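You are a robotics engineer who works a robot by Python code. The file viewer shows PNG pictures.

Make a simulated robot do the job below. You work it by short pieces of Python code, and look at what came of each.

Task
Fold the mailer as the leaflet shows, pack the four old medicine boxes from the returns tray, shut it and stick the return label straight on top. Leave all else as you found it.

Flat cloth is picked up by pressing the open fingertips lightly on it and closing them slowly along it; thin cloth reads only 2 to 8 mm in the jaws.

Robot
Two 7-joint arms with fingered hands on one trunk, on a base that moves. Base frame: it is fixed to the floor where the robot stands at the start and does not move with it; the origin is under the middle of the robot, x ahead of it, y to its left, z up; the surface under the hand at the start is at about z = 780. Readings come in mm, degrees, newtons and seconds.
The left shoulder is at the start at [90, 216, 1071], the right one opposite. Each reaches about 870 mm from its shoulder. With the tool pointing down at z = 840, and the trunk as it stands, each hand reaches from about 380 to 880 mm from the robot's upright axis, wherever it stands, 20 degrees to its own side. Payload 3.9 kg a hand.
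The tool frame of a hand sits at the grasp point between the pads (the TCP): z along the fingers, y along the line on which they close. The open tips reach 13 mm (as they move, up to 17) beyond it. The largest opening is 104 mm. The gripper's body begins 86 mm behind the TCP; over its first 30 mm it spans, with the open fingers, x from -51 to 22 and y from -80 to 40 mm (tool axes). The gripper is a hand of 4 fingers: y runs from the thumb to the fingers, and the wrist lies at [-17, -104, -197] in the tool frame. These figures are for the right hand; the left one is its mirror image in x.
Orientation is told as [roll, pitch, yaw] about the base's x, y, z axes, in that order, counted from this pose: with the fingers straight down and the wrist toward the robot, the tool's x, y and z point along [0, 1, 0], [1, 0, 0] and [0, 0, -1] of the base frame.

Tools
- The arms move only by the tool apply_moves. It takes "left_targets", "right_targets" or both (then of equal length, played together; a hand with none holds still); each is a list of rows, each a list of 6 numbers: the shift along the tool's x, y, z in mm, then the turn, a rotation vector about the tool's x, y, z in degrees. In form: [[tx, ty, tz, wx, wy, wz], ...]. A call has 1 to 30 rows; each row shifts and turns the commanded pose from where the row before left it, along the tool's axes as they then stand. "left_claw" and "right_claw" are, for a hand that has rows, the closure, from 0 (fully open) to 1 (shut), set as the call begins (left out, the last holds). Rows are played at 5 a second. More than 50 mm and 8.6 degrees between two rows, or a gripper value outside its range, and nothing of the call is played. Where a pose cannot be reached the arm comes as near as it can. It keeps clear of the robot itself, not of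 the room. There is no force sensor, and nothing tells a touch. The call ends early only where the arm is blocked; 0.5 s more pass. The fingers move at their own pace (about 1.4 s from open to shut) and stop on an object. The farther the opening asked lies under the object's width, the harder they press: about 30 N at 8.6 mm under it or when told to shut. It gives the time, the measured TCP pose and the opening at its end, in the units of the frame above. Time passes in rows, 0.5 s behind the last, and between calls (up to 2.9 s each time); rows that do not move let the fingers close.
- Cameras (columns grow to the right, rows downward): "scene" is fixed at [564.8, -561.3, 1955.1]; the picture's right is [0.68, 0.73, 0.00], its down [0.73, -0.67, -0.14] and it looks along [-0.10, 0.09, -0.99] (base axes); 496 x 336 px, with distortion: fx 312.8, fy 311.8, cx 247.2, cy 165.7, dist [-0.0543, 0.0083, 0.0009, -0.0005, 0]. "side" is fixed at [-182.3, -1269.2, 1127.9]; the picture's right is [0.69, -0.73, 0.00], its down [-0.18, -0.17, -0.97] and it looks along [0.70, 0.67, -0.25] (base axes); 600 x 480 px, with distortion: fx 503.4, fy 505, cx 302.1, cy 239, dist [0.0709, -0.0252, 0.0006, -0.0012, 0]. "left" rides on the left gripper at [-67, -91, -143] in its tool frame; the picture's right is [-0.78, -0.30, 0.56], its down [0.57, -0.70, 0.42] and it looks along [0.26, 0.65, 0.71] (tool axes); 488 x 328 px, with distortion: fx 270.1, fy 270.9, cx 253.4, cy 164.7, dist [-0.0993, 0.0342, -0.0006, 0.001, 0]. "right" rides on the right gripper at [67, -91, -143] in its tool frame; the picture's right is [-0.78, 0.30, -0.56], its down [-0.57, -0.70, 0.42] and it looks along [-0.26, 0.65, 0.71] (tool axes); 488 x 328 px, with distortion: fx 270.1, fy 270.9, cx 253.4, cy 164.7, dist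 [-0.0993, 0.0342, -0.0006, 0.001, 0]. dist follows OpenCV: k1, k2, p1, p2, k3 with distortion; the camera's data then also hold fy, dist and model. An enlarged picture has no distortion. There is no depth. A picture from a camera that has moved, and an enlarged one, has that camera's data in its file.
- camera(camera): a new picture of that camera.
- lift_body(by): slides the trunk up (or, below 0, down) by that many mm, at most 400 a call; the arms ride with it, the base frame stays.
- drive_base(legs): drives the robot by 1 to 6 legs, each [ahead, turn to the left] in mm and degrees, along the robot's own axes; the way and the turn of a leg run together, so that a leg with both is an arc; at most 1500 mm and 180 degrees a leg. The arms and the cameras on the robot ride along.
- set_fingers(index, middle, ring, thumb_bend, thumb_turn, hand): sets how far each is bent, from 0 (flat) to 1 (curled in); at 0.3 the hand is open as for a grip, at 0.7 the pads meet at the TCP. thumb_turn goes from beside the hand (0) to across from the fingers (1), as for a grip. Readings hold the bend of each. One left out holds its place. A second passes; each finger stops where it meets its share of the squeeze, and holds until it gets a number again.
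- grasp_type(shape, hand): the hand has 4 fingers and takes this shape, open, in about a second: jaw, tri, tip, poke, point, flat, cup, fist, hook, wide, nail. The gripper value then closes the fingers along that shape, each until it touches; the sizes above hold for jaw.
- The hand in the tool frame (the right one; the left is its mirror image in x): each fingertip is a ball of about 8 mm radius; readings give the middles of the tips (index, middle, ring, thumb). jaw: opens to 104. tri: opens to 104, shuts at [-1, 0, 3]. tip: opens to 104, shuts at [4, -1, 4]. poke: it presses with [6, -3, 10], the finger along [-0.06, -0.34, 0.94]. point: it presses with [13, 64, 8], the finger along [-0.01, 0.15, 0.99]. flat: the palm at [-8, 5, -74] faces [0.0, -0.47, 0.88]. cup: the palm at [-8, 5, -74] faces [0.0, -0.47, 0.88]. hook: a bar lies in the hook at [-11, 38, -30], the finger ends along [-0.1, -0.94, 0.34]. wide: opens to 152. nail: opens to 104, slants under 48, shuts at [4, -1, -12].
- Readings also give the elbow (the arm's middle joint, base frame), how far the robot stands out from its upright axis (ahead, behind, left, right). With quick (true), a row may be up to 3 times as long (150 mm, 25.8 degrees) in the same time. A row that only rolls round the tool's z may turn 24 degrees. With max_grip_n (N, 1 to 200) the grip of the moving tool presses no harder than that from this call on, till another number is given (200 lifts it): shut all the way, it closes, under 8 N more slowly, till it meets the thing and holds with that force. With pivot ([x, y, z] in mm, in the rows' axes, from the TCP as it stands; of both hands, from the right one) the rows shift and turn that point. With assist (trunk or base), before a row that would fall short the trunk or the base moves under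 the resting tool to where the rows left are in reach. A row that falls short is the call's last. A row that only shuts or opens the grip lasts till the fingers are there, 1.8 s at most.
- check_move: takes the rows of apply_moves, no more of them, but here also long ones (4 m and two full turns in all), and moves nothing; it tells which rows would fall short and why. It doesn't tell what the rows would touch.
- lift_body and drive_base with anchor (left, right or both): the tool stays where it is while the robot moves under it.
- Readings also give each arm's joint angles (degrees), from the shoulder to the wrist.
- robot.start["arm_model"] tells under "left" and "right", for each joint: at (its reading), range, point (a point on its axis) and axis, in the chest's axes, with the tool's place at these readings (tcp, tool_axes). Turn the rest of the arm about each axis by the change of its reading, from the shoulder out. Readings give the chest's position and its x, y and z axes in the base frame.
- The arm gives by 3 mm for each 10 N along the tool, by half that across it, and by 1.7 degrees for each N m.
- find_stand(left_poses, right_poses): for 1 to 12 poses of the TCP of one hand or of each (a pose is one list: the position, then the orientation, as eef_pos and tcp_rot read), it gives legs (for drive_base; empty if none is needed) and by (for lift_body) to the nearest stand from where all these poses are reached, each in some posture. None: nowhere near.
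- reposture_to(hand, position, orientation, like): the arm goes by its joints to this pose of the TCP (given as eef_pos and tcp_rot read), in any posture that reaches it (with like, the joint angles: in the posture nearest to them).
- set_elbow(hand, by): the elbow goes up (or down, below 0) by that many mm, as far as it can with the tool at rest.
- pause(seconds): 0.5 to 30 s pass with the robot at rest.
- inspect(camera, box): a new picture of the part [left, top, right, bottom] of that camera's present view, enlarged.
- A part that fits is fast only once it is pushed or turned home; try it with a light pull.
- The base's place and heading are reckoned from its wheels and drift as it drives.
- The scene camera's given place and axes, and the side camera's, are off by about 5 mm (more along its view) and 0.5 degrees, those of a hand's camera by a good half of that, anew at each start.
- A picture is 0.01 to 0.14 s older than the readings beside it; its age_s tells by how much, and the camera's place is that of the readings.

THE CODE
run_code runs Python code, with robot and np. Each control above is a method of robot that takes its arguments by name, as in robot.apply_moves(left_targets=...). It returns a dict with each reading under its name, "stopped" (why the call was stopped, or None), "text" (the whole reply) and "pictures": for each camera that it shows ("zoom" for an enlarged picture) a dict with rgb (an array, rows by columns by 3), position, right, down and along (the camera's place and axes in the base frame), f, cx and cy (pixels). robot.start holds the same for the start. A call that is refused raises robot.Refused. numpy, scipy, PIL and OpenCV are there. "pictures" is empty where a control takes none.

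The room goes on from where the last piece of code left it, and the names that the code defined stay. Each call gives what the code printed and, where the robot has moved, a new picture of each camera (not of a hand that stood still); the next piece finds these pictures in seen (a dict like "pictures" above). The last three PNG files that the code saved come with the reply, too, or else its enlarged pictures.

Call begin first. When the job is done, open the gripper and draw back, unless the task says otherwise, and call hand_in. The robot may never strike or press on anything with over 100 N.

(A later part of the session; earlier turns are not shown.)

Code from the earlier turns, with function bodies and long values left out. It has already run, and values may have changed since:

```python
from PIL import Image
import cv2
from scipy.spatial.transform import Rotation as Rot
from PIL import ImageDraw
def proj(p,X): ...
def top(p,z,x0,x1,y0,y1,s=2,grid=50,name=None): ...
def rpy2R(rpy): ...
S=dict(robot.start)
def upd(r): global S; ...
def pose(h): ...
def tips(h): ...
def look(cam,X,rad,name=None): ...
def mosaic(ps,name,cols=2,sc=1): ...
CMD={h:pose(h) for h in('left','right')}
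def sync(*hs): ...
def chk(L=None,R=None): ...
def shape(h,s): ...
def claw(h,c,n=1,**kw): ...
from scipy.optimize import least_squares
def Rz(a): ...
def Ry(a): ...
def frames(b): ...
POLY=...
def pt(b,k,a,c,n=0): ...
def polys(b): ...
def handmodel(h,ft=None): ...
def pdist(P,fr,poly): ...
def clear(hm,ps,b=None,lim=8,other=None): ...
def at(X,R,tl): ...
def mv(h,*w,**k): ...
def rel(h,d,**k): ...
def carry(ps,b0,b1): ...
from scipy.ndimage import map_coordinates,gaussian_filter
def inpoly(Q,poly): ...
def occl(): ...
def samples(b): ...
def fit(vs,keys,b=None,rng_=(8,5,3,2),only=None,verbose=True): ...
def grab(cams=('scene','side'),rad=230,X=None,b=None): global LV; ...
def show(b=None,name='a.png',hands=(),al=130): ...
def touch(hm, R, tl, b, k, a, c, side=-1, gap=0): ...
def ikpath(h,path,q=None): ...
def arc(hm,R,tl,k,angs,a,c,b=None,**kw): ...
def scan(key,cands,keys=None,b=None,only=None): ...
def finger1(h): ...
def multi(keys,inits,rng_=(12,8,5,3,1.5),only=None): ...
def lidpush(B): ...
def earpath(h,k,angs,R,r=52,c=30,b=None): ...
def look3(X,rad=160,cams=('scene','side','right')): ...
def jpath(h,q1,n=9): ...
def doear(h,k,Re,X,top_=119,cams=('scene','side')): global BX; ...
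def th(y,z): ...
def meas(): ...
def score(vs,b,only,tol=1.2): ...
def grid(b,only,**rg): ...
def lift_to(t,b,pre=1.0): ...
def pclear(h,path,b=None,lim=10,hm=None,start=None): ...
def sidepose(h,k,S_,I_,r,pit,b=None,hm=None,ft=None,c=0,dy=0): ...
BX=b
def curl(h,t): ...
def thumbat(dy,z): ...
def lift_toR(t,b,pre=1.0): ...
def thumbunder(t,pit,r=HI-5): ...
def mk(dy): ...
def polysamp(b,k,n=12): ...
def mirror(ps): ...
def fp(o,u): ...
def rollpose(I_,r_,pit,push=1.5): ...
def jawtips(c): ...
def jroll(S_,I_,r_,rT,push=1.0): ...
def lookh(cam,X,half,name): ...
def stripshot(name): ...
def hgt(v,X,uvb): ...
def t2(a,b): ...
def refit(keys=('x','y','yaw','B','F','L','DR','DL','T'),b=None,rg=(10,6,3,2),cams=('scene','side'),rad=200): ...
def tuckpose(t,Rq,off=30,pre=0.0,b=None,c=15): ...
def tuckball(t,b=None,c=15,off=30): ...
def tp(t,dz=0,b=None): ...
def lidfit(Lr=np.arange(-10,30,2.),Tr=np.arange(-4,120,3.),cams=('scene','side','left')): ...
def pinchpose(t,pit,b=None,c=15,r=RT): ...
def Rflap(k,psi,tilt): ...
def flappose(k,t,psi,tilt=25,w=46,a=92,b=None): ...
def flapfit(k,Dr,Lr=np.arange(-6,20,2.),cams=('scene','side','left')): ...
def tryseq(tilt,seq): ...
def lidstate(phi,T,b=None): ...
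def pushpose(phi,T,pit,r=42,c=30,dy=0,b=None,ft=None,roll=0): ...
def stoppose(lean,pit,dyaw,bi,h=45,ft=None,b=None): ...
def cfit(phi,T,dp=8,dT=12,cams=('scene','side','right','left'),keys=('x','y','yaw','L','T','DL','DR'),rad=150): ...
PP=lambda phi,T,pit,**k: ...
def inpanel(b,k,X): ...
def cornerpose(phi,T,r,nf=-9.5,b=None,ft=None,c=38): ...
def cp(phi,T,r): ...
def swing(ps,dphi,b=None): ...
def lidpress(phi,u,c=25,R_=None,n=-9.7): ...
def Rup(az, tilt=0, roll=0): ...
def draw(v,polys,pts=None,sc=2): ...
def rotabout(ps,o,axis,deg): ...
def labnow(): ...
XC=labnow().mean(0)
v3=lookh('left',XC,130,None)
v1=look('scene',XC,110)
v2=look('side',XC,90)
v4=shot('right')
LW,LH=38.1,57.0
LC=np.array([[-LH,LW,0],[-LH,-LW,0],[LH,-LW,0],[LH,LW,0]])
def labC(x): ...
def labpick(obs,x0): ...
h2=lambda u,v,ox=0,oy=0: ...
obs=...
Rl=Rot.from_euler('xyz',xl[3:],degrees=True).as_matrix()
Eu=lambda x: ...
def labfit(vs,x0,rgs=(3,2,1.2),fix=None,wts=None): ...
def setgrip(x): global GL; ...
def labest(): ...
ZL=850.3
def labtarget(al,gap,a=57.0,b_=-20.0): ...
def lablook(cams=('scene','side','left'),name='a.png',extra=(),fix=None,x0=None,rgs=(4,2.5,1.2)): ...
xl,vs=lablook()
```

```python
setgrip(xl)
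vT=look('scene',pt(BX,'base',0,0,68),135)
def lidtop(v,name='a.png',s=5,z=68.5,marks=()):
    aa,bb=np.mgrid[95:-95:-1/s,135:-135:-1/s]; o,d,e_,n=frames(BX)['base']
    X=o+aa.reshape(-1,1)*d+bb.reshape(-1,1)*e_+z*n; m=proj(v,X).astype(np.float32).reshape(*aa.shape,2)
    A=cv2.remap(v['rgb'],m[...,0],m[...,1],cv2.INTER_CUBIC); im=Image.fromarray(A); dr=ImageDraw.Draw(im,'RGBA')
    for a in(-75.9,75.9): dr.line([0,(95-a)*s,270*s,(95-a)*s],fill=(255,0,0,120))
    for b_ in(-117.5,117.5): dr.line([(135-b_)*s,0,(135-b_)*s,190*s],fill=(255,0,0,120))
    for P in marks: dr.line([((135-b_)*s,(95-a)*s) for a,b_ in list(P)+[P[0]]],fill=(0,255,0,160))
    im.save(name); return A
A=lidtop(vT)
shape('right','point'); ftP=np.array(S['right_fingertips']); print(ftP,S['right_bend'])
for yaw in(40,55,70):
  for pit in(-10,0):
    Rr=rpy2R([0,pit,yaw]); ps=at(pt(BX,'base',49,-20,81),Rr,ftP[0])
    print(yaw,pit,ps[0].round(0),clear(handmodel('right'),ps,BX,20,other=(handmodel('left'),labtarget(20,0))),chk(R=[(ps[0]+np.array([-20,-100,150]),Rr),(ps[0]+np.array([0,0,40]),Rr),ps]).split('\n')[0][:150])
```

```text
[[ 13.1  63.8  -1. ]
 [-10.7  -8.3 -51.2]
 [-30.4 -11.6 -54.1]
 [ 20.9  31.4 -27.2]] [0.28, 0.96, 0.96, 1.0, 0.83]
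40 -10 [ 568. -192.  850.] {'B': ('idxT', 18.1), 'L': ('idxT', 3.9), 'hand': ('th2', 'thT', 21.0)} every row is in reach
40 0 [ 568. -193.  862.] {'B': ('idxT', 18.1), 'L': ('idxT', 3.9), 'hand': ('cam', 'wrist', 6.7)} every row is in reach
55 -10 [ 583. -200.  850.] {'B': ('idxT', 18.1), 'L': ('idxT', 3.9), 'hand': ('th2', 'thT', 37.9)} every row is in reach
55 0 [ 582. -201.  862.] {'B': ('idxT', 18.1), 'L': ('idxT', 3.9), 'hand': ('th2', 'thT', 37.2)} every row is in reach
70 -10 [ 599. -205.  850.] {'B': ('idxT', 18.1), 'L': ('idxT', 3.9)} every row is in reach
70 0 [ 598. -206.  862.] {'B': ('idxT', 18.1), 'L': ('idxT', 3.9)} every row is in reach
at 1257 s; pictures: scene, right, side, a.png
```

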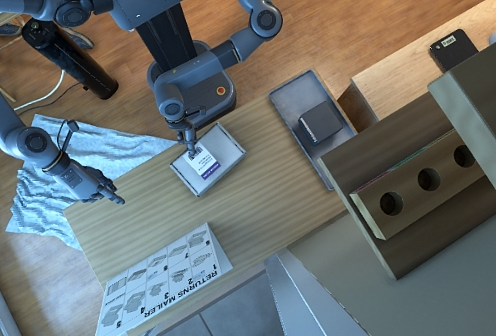

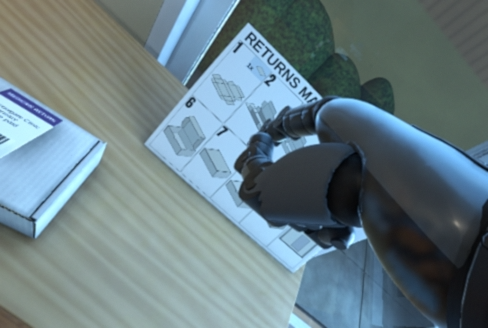

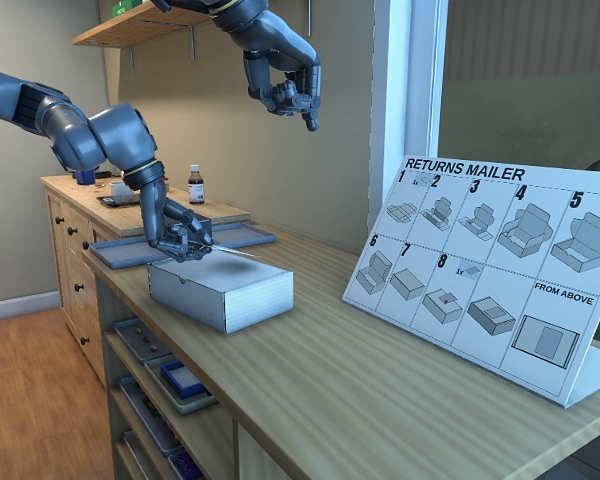

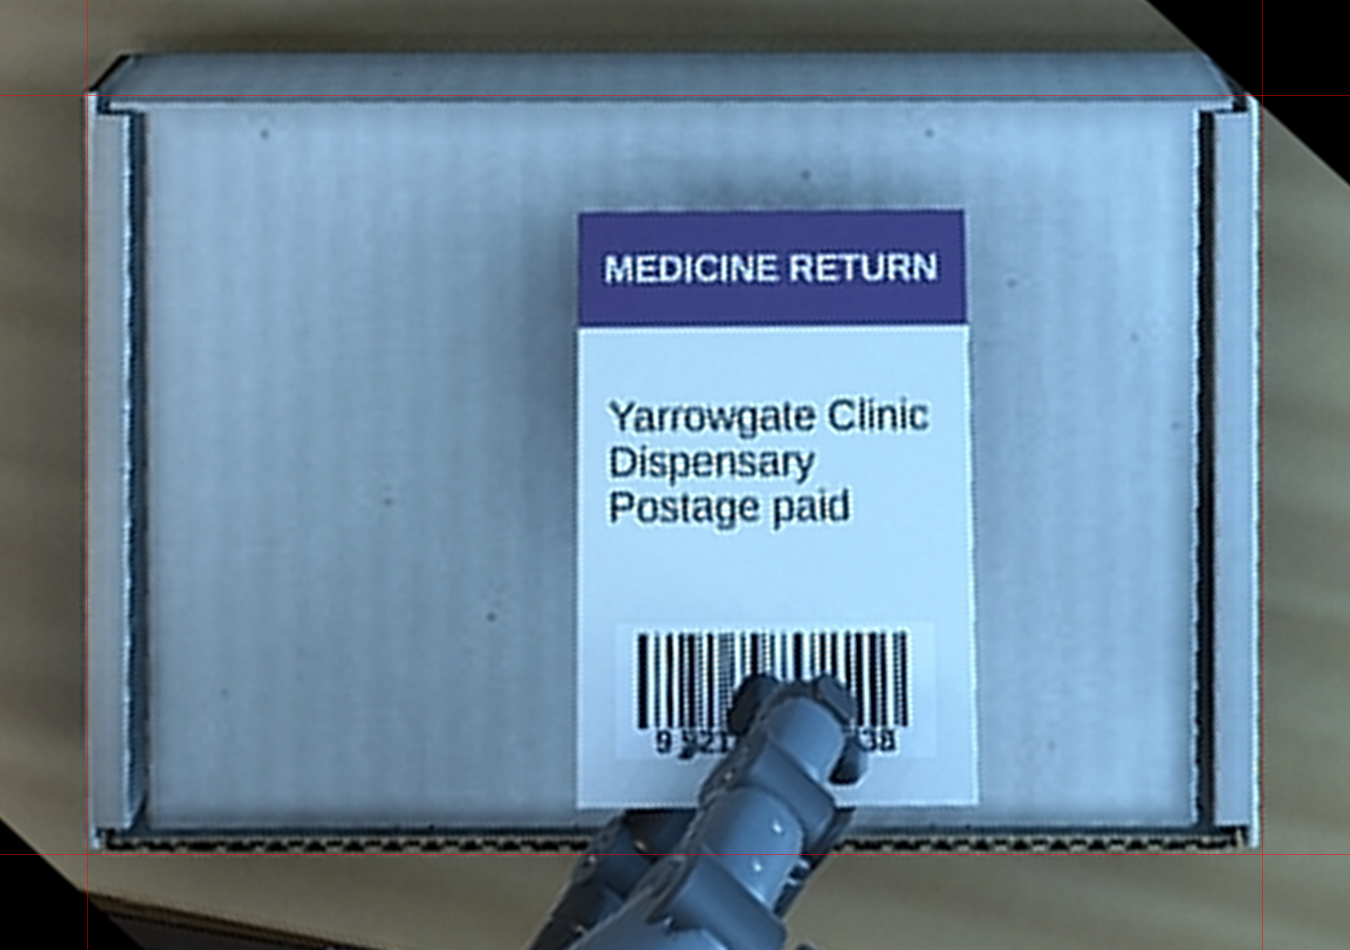

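```python
upd(robot.pause(seconds=1)); ftP=np.array(S['right_fingertips']); print(ftP,S['right_bend'])
Rr=rpy2R([0,-10,65]); psR=at(pt(BX,'base',49,-20,81),Rr,ftP[0])
pthR=[(psR[0]+np.array([-20,-100,150]),Rr),(psR[0]+np.array([0,-5,45]),Rr)]
print(pclear('right',pthR,lim=20))
mv('right',*pthR,step=25)
sync('left'); mv('left',labtarget(20,4,a=58),step=3,astep=1)
print(S['left_fingertips'],S['right_fingertips'])
xl,vs=lablook(cams=('scene','side','left','right'))
```

```text
[[ 12.9  62.8   0.4]
 [-11.6  -7.2 -56.3]
 [-30.1 -10.3 -61. ]
 [ 18.2  30.  -26.4]] [0.29, 1.0, 1.0, 1.0, 0.88]
{}
right p [ 592.4 -206.3  898.1] rpy [  0. -10.  65.] err [-1.1  1.7  1.1] [ 0.1  0.  -0.2] w 0.2 bend [0.29, 1.0, 1.0, 1.0, 0.88] q [ 34  60 -41  76 -67  53 112]
left p [ 523.3 -160.1  892.3] rpy [ -2.  61. 154.] err [ 1.7 -0.5 -1.2] [ 0.4  0.1 -0.2] w 0.0 bend [0.66, 0.71, 1.0, 0.71, 1.0] q [  69   16  -85   98   44  -75 -103]
[[-8.2, 10.7, 5.1], [10.7, 7.5, 3.6], [29.7, -3.5, -64.1], [0.2, -3.0, 0.9]] [[12.9, 62.8, 0.4], [-11.6, -7.2, -56.3], [-30.1, -10.3, -61.0], [18.2, 30.0, -26.4]]
label [ 563.8 -148.8  872.1   -1.2   20.    10.2] n 203 med 0.27
corners in box [[-49.7, 18.5, 109.3], [-48.9, -57.7, 110.8], [58.2, -57.4, 71.8], [57.4, 18.7, 70.3]] yaw diff 0.1
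at 1264 s; pictures: scene, right, left, side, a.png
```

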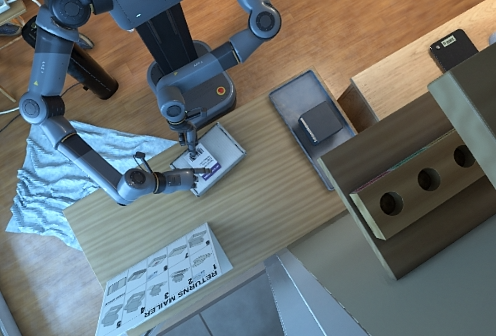

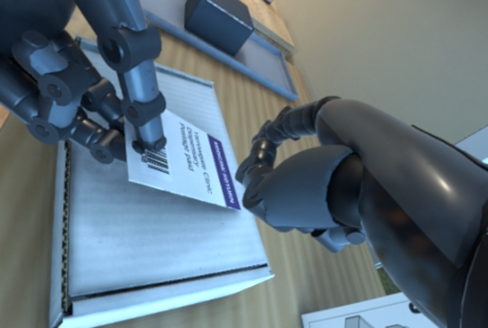

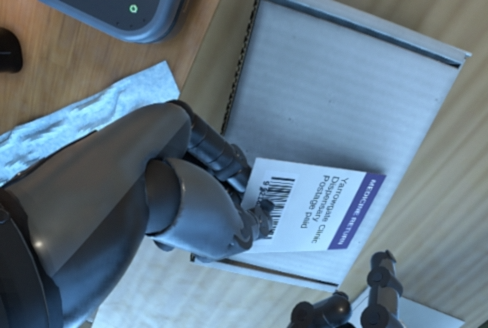

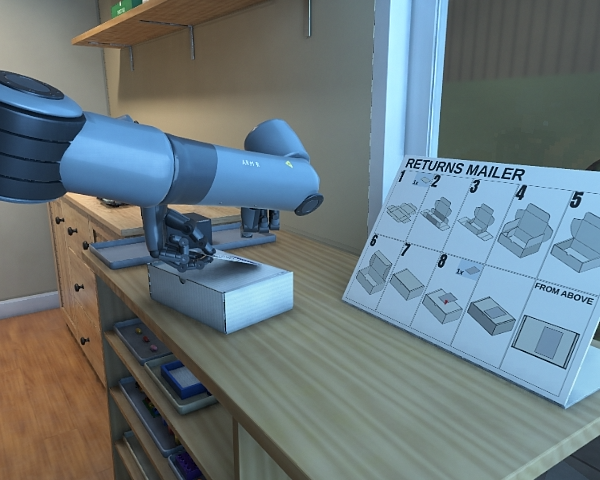

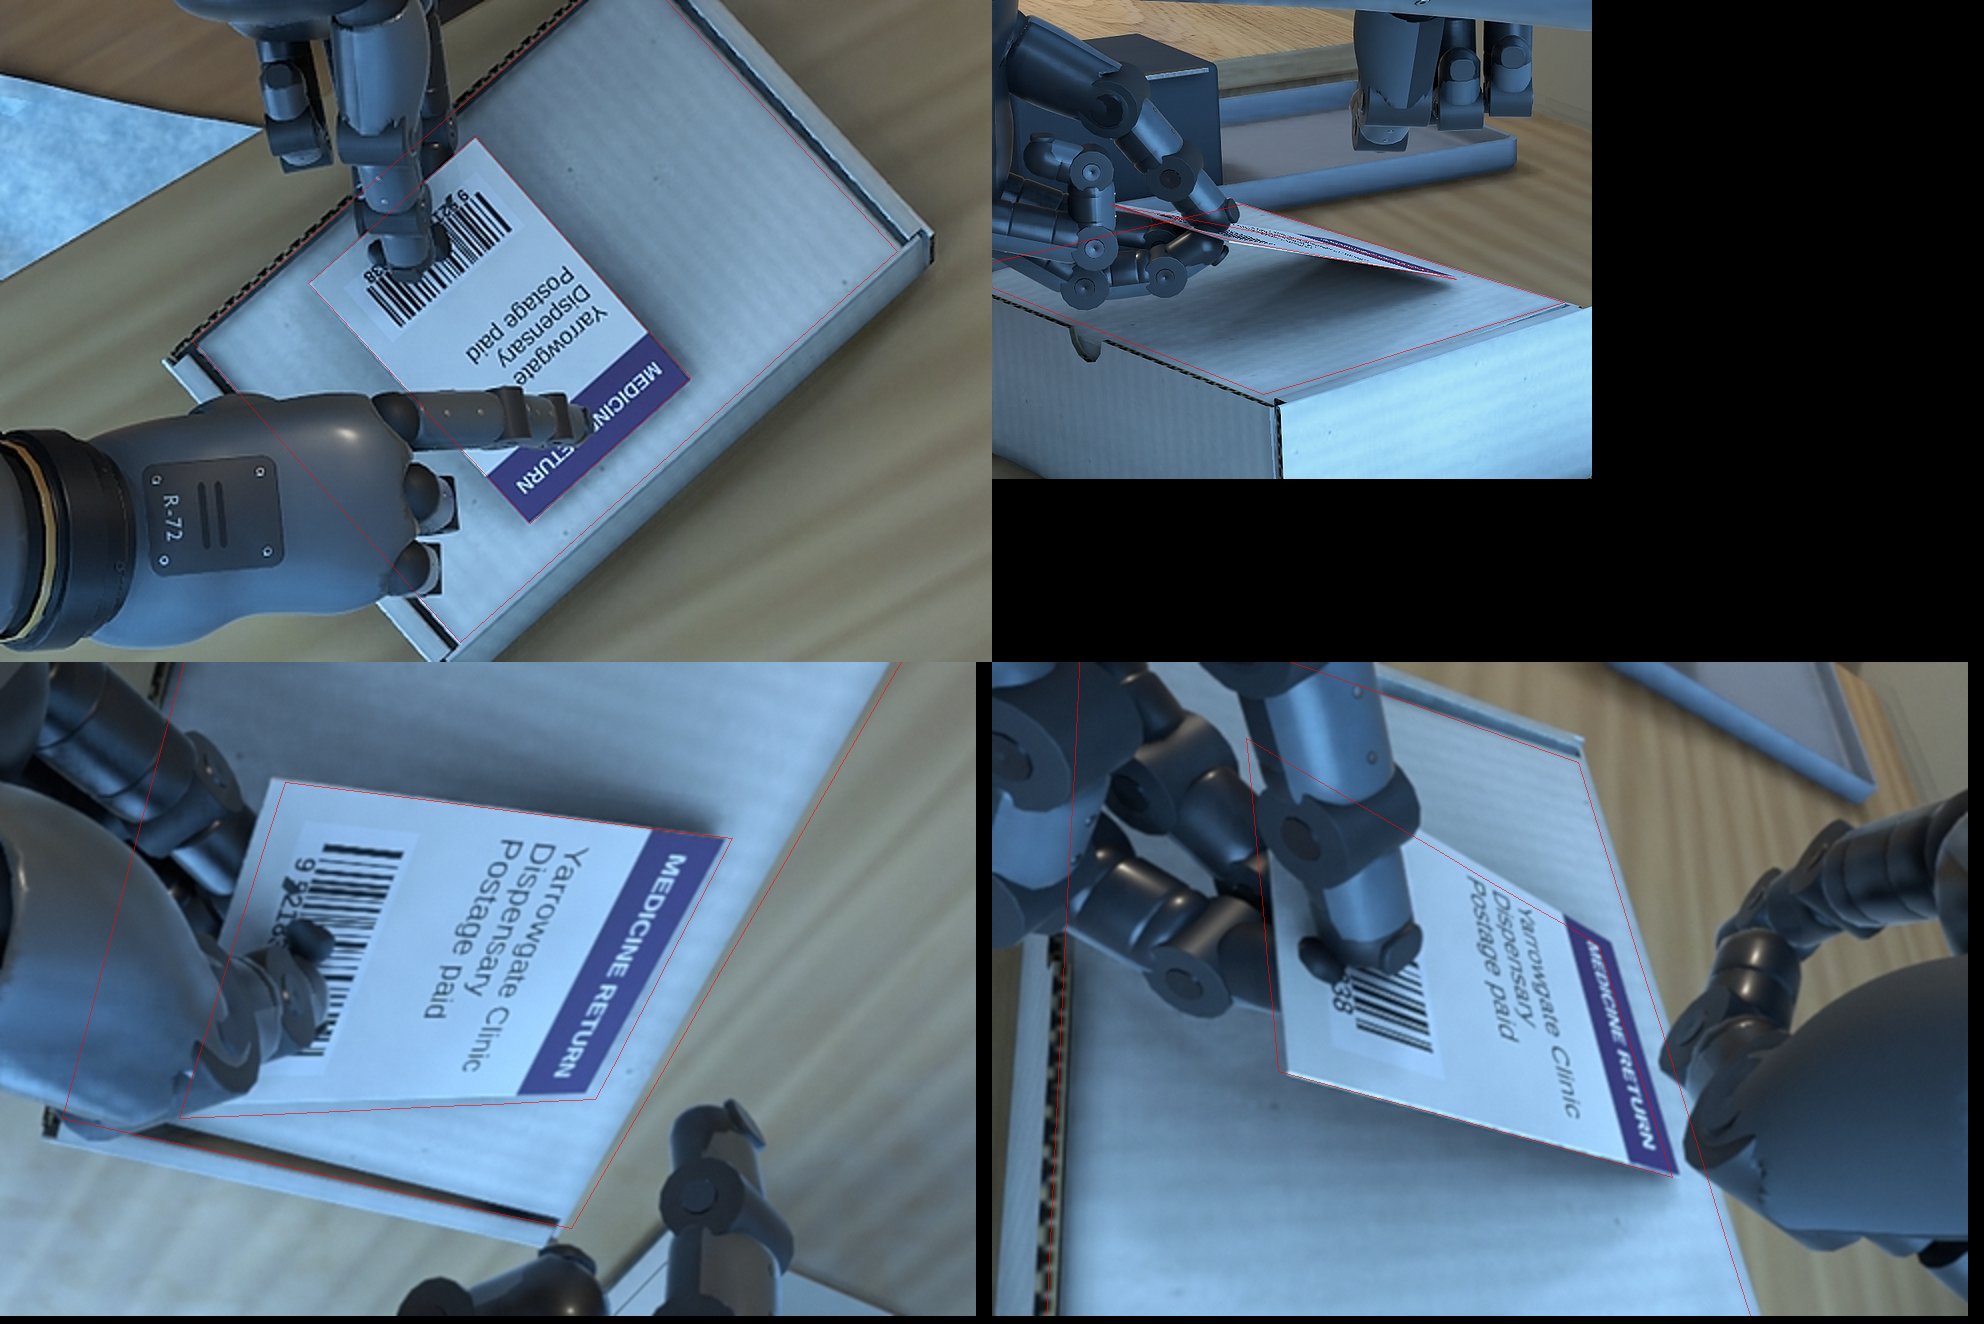

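```python
setgrip(xl)
def labclear(hm,ps,x):
    P=ps[0]+hm[0]@ps[1].T; Rl=Eu(x); q=(P-x[:3])@Rl
    d=np.sqrt(np.maximum(np.abs(q[:,0])-LH,0)**2+np.maximum(np.abs(q[:,1])-LW,0)**2+q[:,2]**2)-hm[1]
    m=np.array([not l.startswith('idx') for l in hm[2]]); i=np.where(m)[0][d[m].argmin()]
    dz=P[:,2]-hm[1]-850; j=np.where(m)[0][dz[m].argmin()]
    return hm[2][i],round(d[i],1),hm[2][j],round(dz[j],1),round(d[~m].min(),1)
ftP=np.array(S['right_fingertips']); hmP=handmodel('right')
xl0=xl.copy(); xl0[2]-=2.5
for yaw in(65,80,90):
  for pit in(-10,0,10):
    Rr=rpy2R([0,pit,yaw]); ps=at(pt(BX,'base',50,-20,80.5),Rr,ftP[0])
    print(yaw,pit,labclear(hmP,ps,xl0),chk(R=[(ps[0]+np.array([0,0,40]),Rr),ps]).split('\n')[0][:100])
v=look('side',pt(BX,'base',40,-40,110),70,'l2.png')
```

```text
65 -10 ('th2', np.float64(4.6), 'th2', np.float64(19.4), np.float64(0.5)) every row is in reach
65 0 ('th2', np.float64(12.6), 'th2', np.float64(29.0), np.float64(0.5)) every row is in reach
65 10 ('th2', np.float64(21.5), 'thT', np.float64(35.1), np.float64(0.5)) every row is in reach
80 -10 ('th3', np.float64(10.5), 'th2', np.float64(19.4), np.float64(0.5)) every row is in reach
80 0 ('th3', np.float64(17.4), 'th2', np.float64(29.0), np.float64(0.5)) every row is in reach
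80 10 ('thT', np.float64(24.2), 'thT', np.float64(35.1), np.float64(0.5)) every row is in reach
90 -10 ('th3', np.float64(13.3), 'th2', np.float64(19.4), np.float64(0.5)) every row is in reach
90 0 ('th3', np.float64(19.9), 'th2', np.float64(29.0), np.float64(0.5)) every row is in reach
90 10 ('thT', np.float64(25.7), 'thT', np.float64(35.1), np.float64(0.5)) every row is in reach
at 1264 s; pictures: scene, side, l2.png
```

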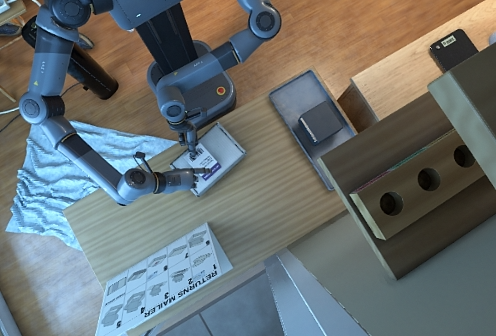

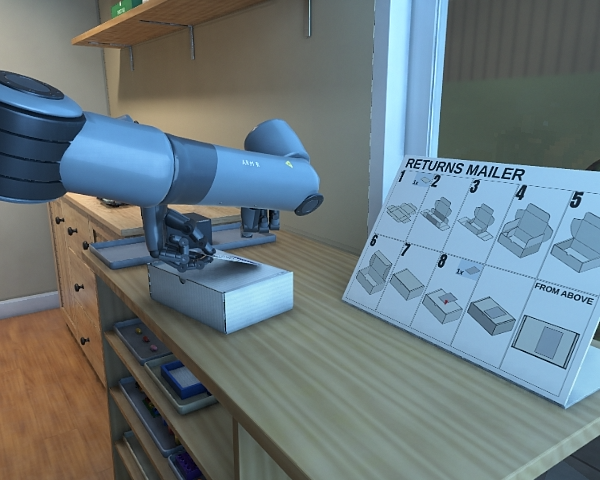

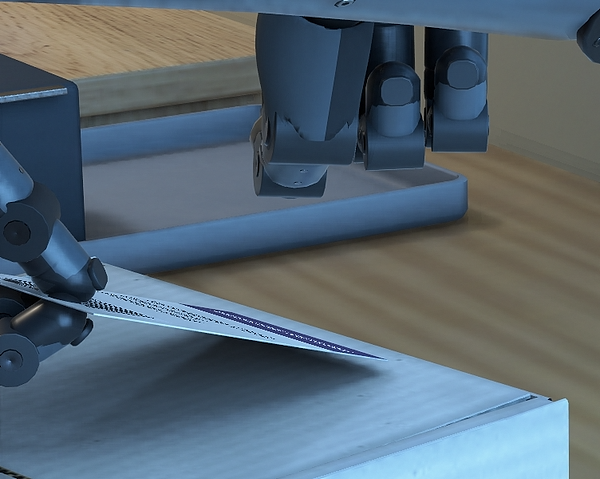

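```python
Rr=rpy2R([0,0,80]); psR=at(pt(BX,'base',49,-19.5,81),Rr,ftP[0])
mv('right',(psR[0]+np.array([0,0,35]),Rr),step=10,astep=4)
eL=CMD['left'][0]-pose('left')[0]
ps=labtarget(20,-0.5,a=58,b_=-19.6); mv('left',(ps[0]+eL,ps[1]),step=1,astep=1)
sync('right'); mv('right',(psR[0]+np.array([0,0,6]),Rr),step=5)
print(inpanel(BX,'base',tips('right')[0]))
xl,vs=lablook(cams=('scene','side','left','right'))
```

```text
right p [ 608.2 -204.6  898.9] rpy [ 0. -0. 80.] err [-1.5  0.5  1. ] [0.1 0.1 0. ] w 0.2 bend [0.29, 1.0, 1.0, 1.0, 0.88] q [ 48  54 -49  63 -71  69 104]
left p [ 522.8 -159.2  890.1] rpy [ -4.  60. 151.] err [ 1.1  0.9 -0.3] [-0.  -0.  -0.4] w 0.0 bend [0.66, 0.71, 1.0, 0.71, 1.0] q [  69   16  -86   97   44  -75 -104]
right p [ 609.1 -204.5  868.6] rpy [ 0. -0. 80.] err [-0.6  0.6 -0.3] [0.1 0.2 0. ] w 0.2 bend [0.29, 1.0, 1.0, 1.0, 0.88] q [ 46  51 -50  59 -71  67 101]
[[ 48.5 -18.8  86.9]]
label [ 563.8 -148.8  869.7    1.1   20.5    9.4] n 176 med 0.19
corners in box [[-48.4, 19.2, 108.9], [-49.8, -57.0, 107.5], [57.0, -58.1, 67.5], [58.3, 18.1, 68.9]] yaw diff -0.6
at 1268 s; pictures: scene, right, side, a.png
```

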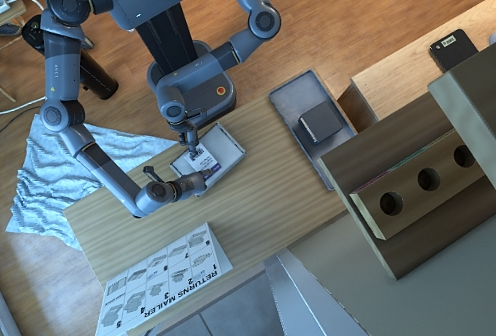

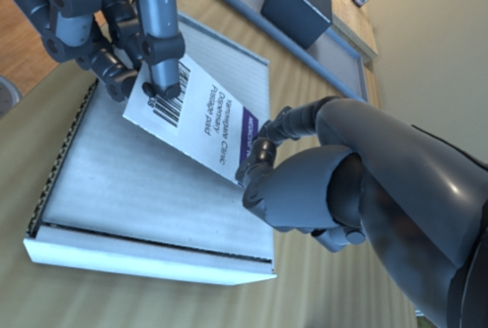

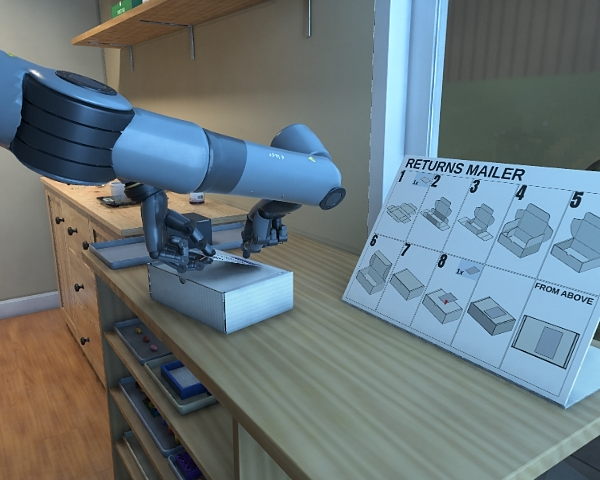

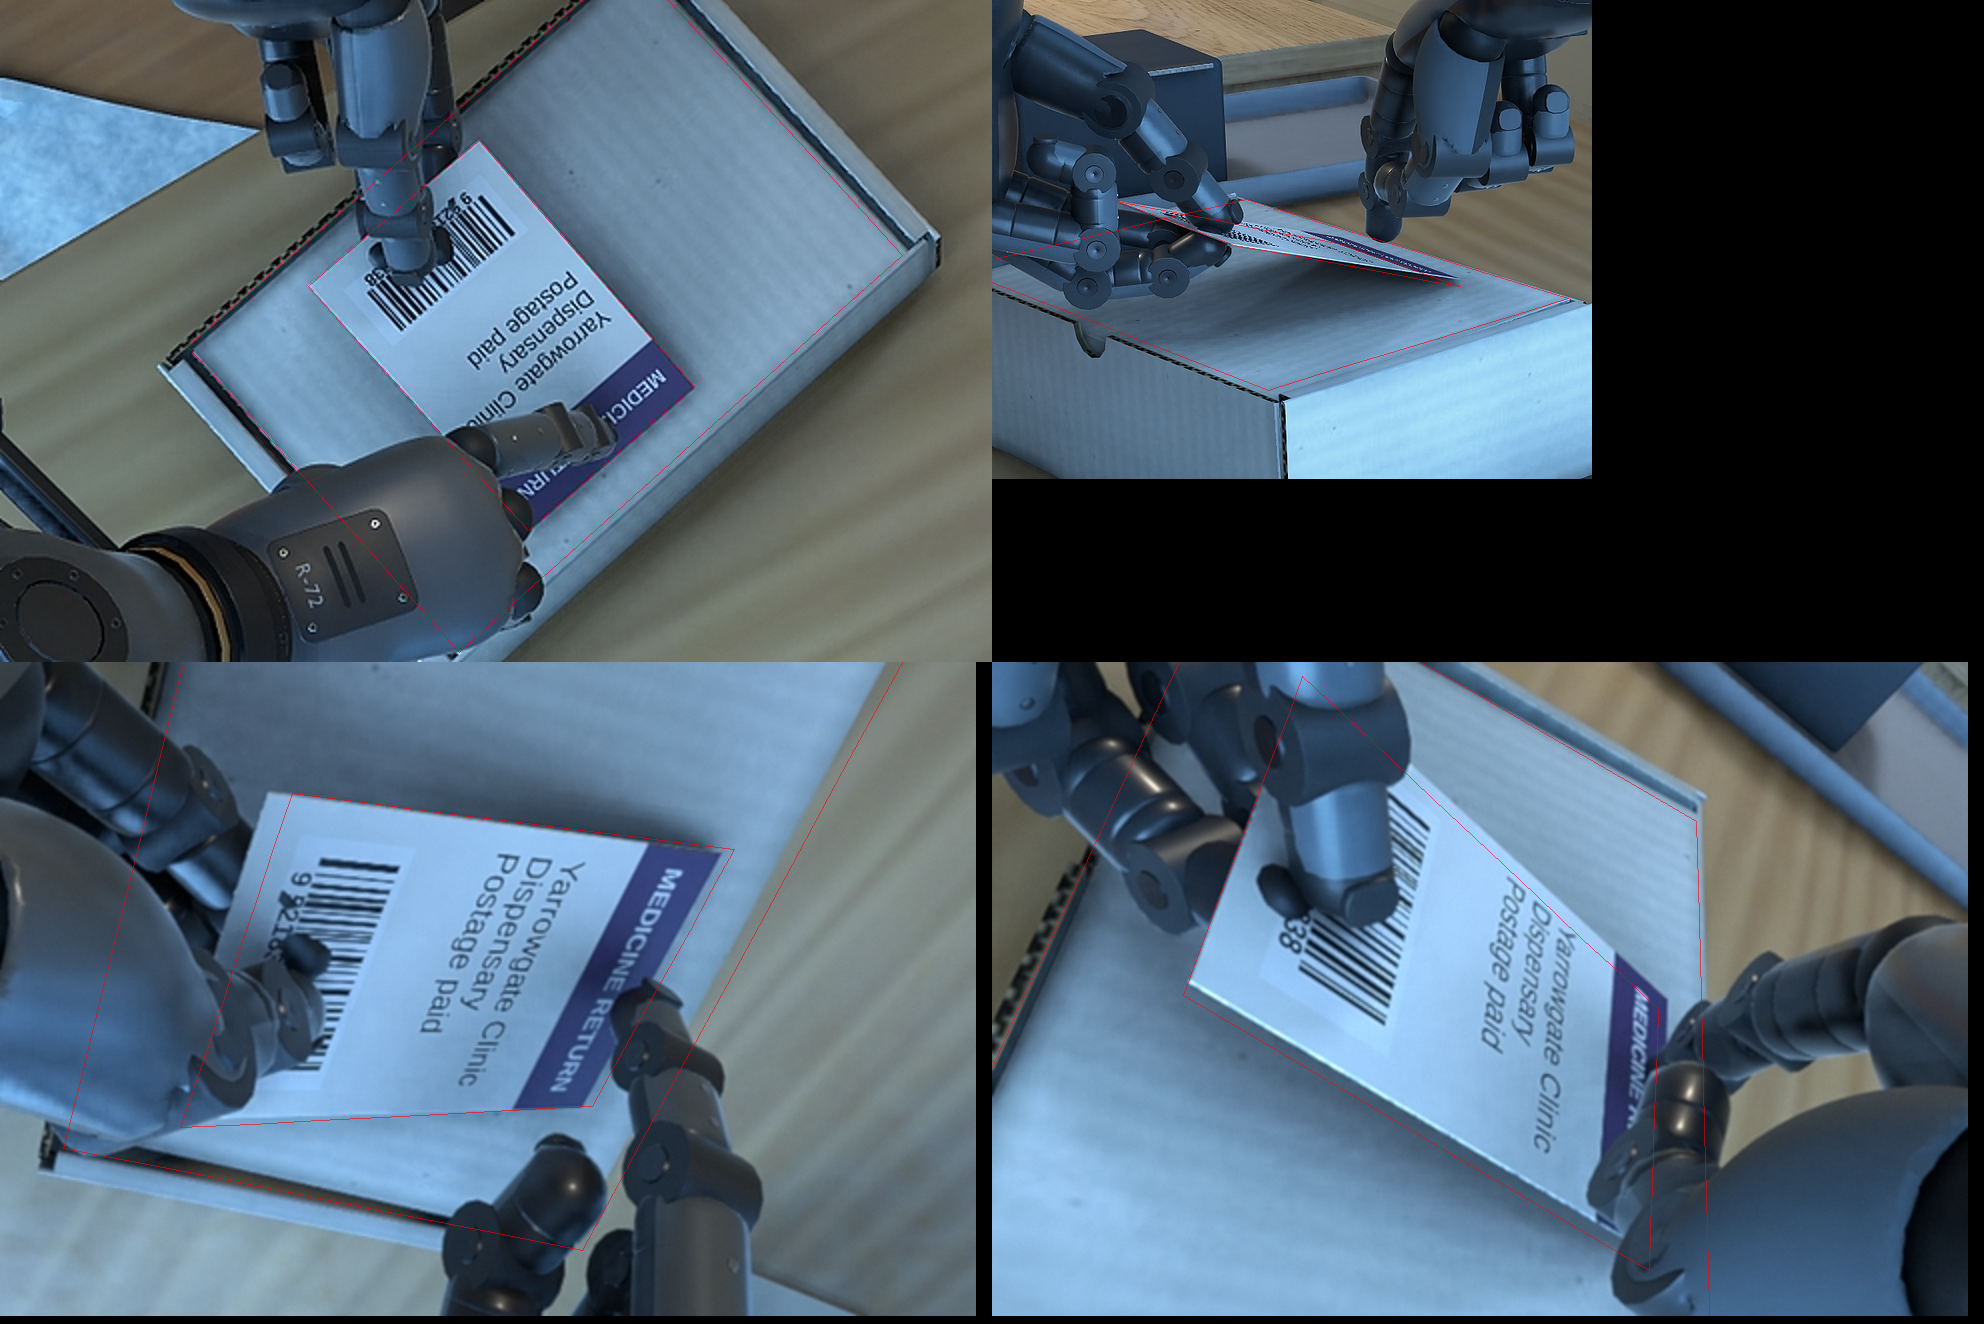

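```python
rel('right',[0,0,-7.8],step=1.5)
print(inpanel(BX,'base',tips('right')[0]))
setgrip(xl)
claw('left',0.88,4)
print(S['left_fingertips'],S['left_gripper_width'],clear(handmodel('left'),pose('left'),BX,30))
xl,vs=lablook(cams=('scene','side','left','right'))
```

```text
right p [ 609.4 -206.6  862.1] rpy [ 0. -0. 80.] err [-0.2 -1.6  1. ] [0.2 0.1 0. ] w 0.2 bend [0.29, 1.0, 1.0, 1.0, 0.88] q [ 46  51 -50  59 -71  67 100]
[[ 48.5 -21.   80.4]]
[[-8.5, 13.9, 3.9], [11.9, 13.8, 3.9], [30.2, -6.3, -54.3], [0.1, -14.9, 2.7]] 12.9 {'F': ('mid2', 9.7), 'L': ('mid2', 7.6), 'T': ('mid2', 9.1)}
label [ 5.638e+02 -1.490e+02  8.698e+02  3.000e-01  1.960e+01  8.100e+00] n 186 med 0.18
corners in box [[-48.1, 20.2, 107.6], [-50.8, -56.0, 107.2], [56.6, -59.5, 69.0], [59.2, 16.6, 69.3]] yaw diff -1.9
at 1271 s; pictures: scene, right, left, side, a.png
```

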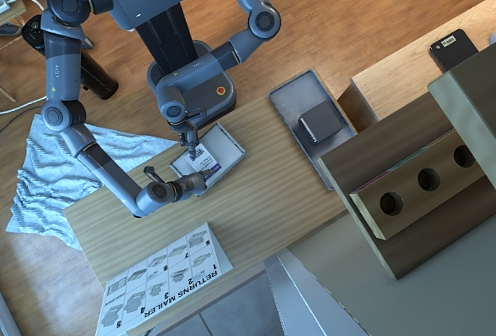

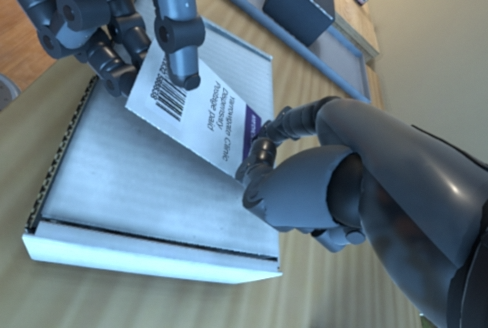

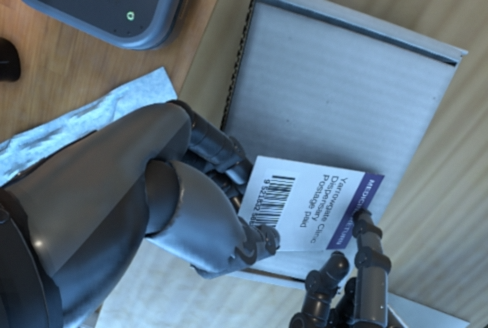

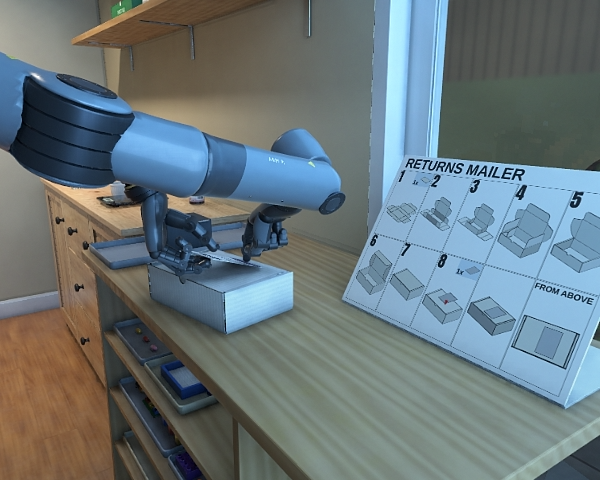

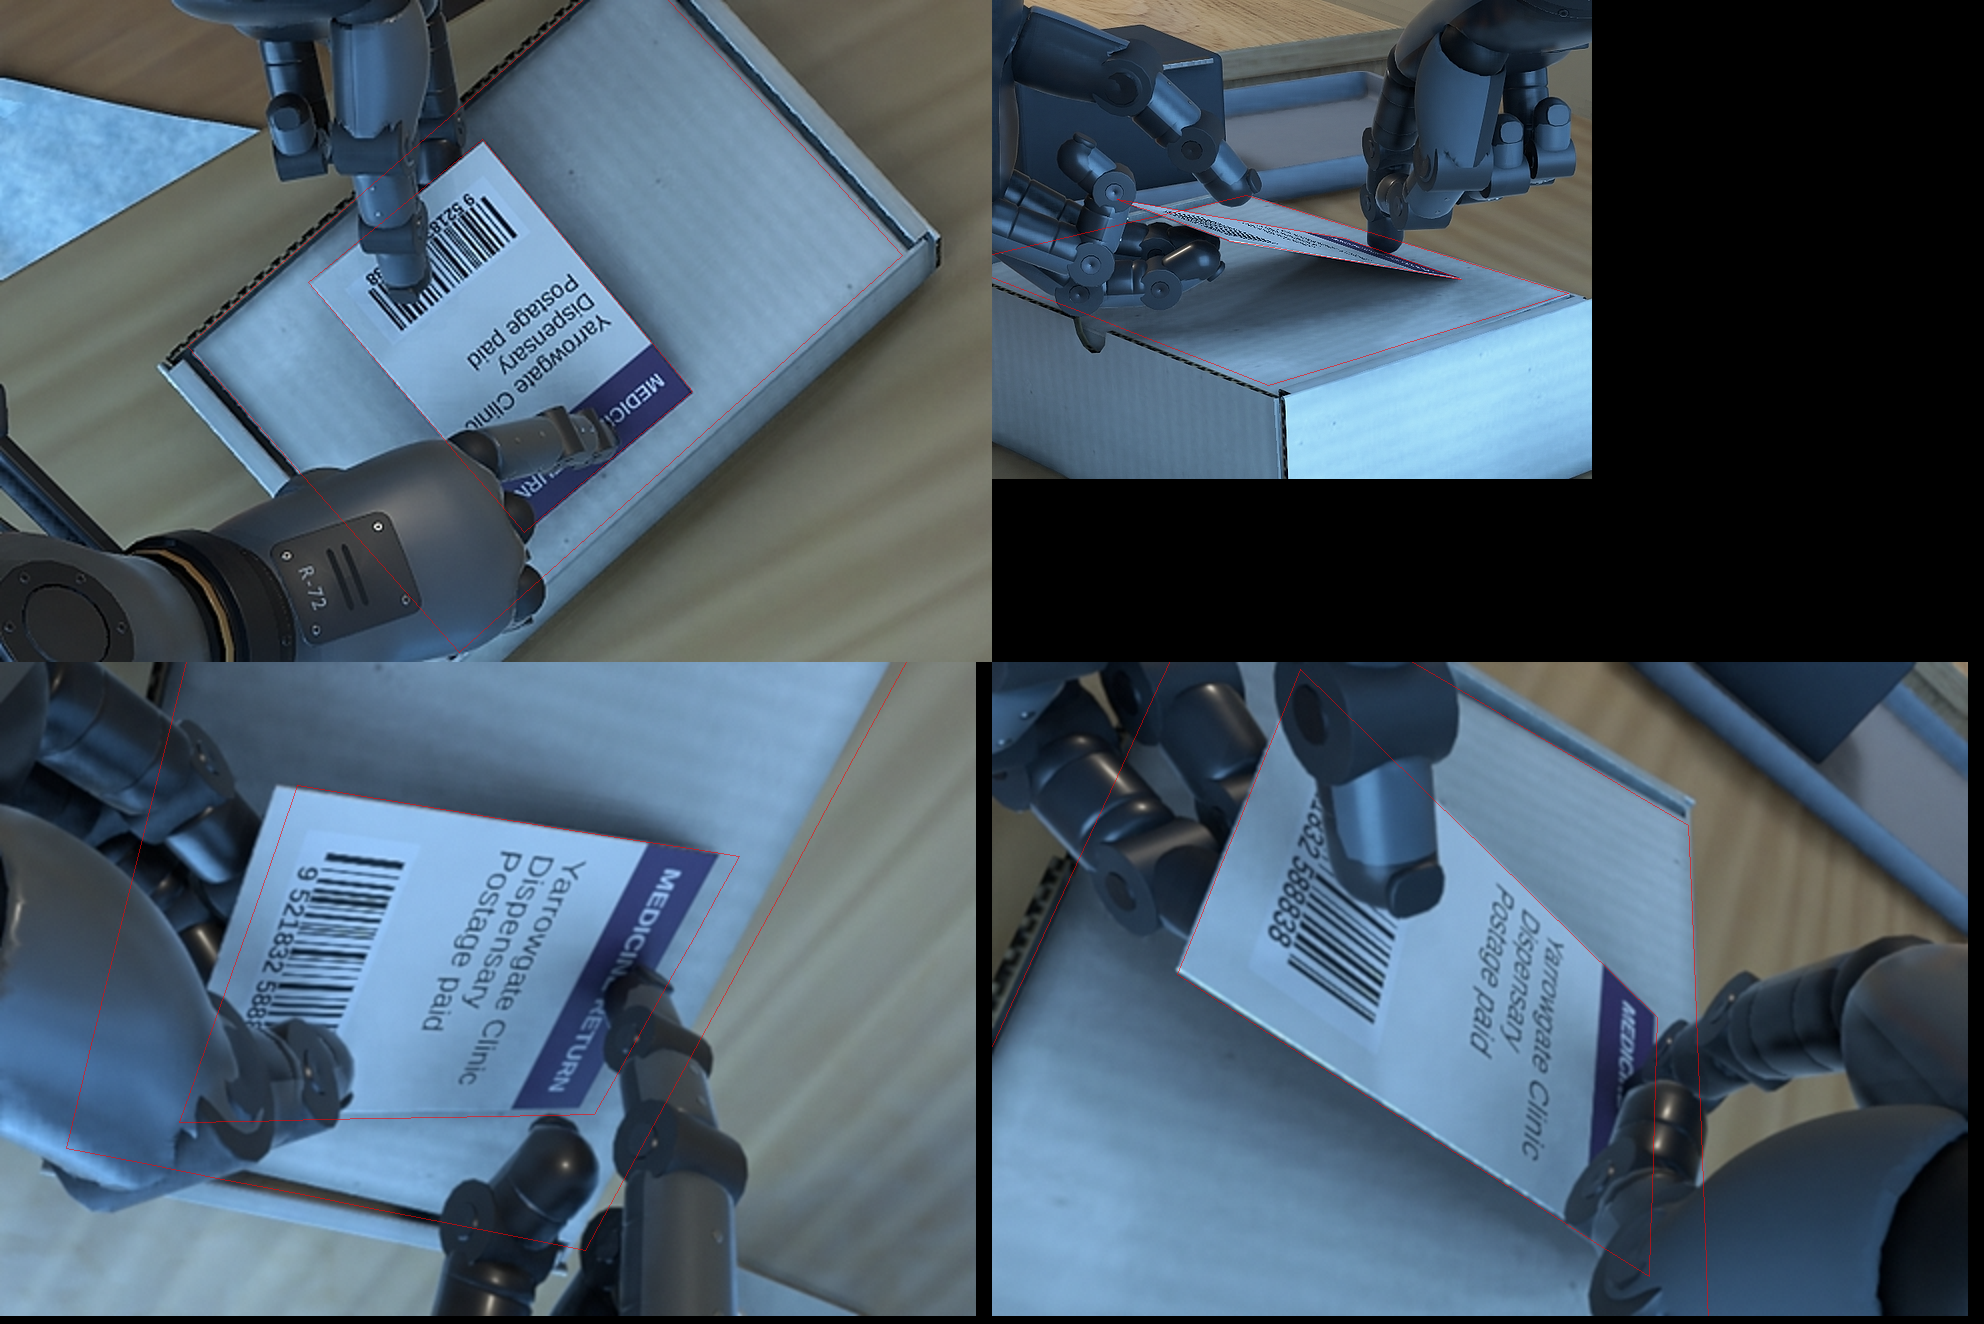

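```python
x2=labfit(vs[:2],xl); print(x2[5]-BX['yaw'])
ay=Rz(BX['yaw'])[:,1]; ax=Rz(BX['yaw'])[:,0]
p0=pose('left')[0]
rel('left',-ay*3.3,step=1); print((pose('left')[0]-p0)@Rz(BX['yaw']))
xl,vs=lablook(cams=('scene','side','right'),x0=xl); x2=labfit(vs[:2],xl); print(x2[5]-BX['yaw'])
```

```text
label [ 564.1 -149.   869.4    0.    19.8    8.2] n 115 med 0.06
-1.8807426230756992
left p [ 522.  -161.9  889.1] rpy [ -4.  60. 151.] err [-0.4  1.4 -1.3] [-0.  -0.3 -0.3] w 12.8 bend [0.65, 0.65, 0.95, 0.65, 1.0] q [  70   15  -86   97   45  -75 -104]
[-1.74101207 -2.34496844 -1.        ]
label [ 5.641e+02 -1.508e+02  8.700e+02  1.000e-01  1.990e+01  9.800e+00] n 158 med 0.2
corners in box [[-49.3, 16.8, 107.9], [-49.6, -59.4, 107.8], [57.6, -59.9, 69.0], [57.9, 16.3, 69.1]] yaw diff -0.2
label [ 5.643e+02 -1.509e+02  8.694e+02 -2.000e-01  2.040e+01  1.000e+01] n 115 med 0.08
0.00277820940987894
at 1272 s; pictures: scene, left, side, a.png
```

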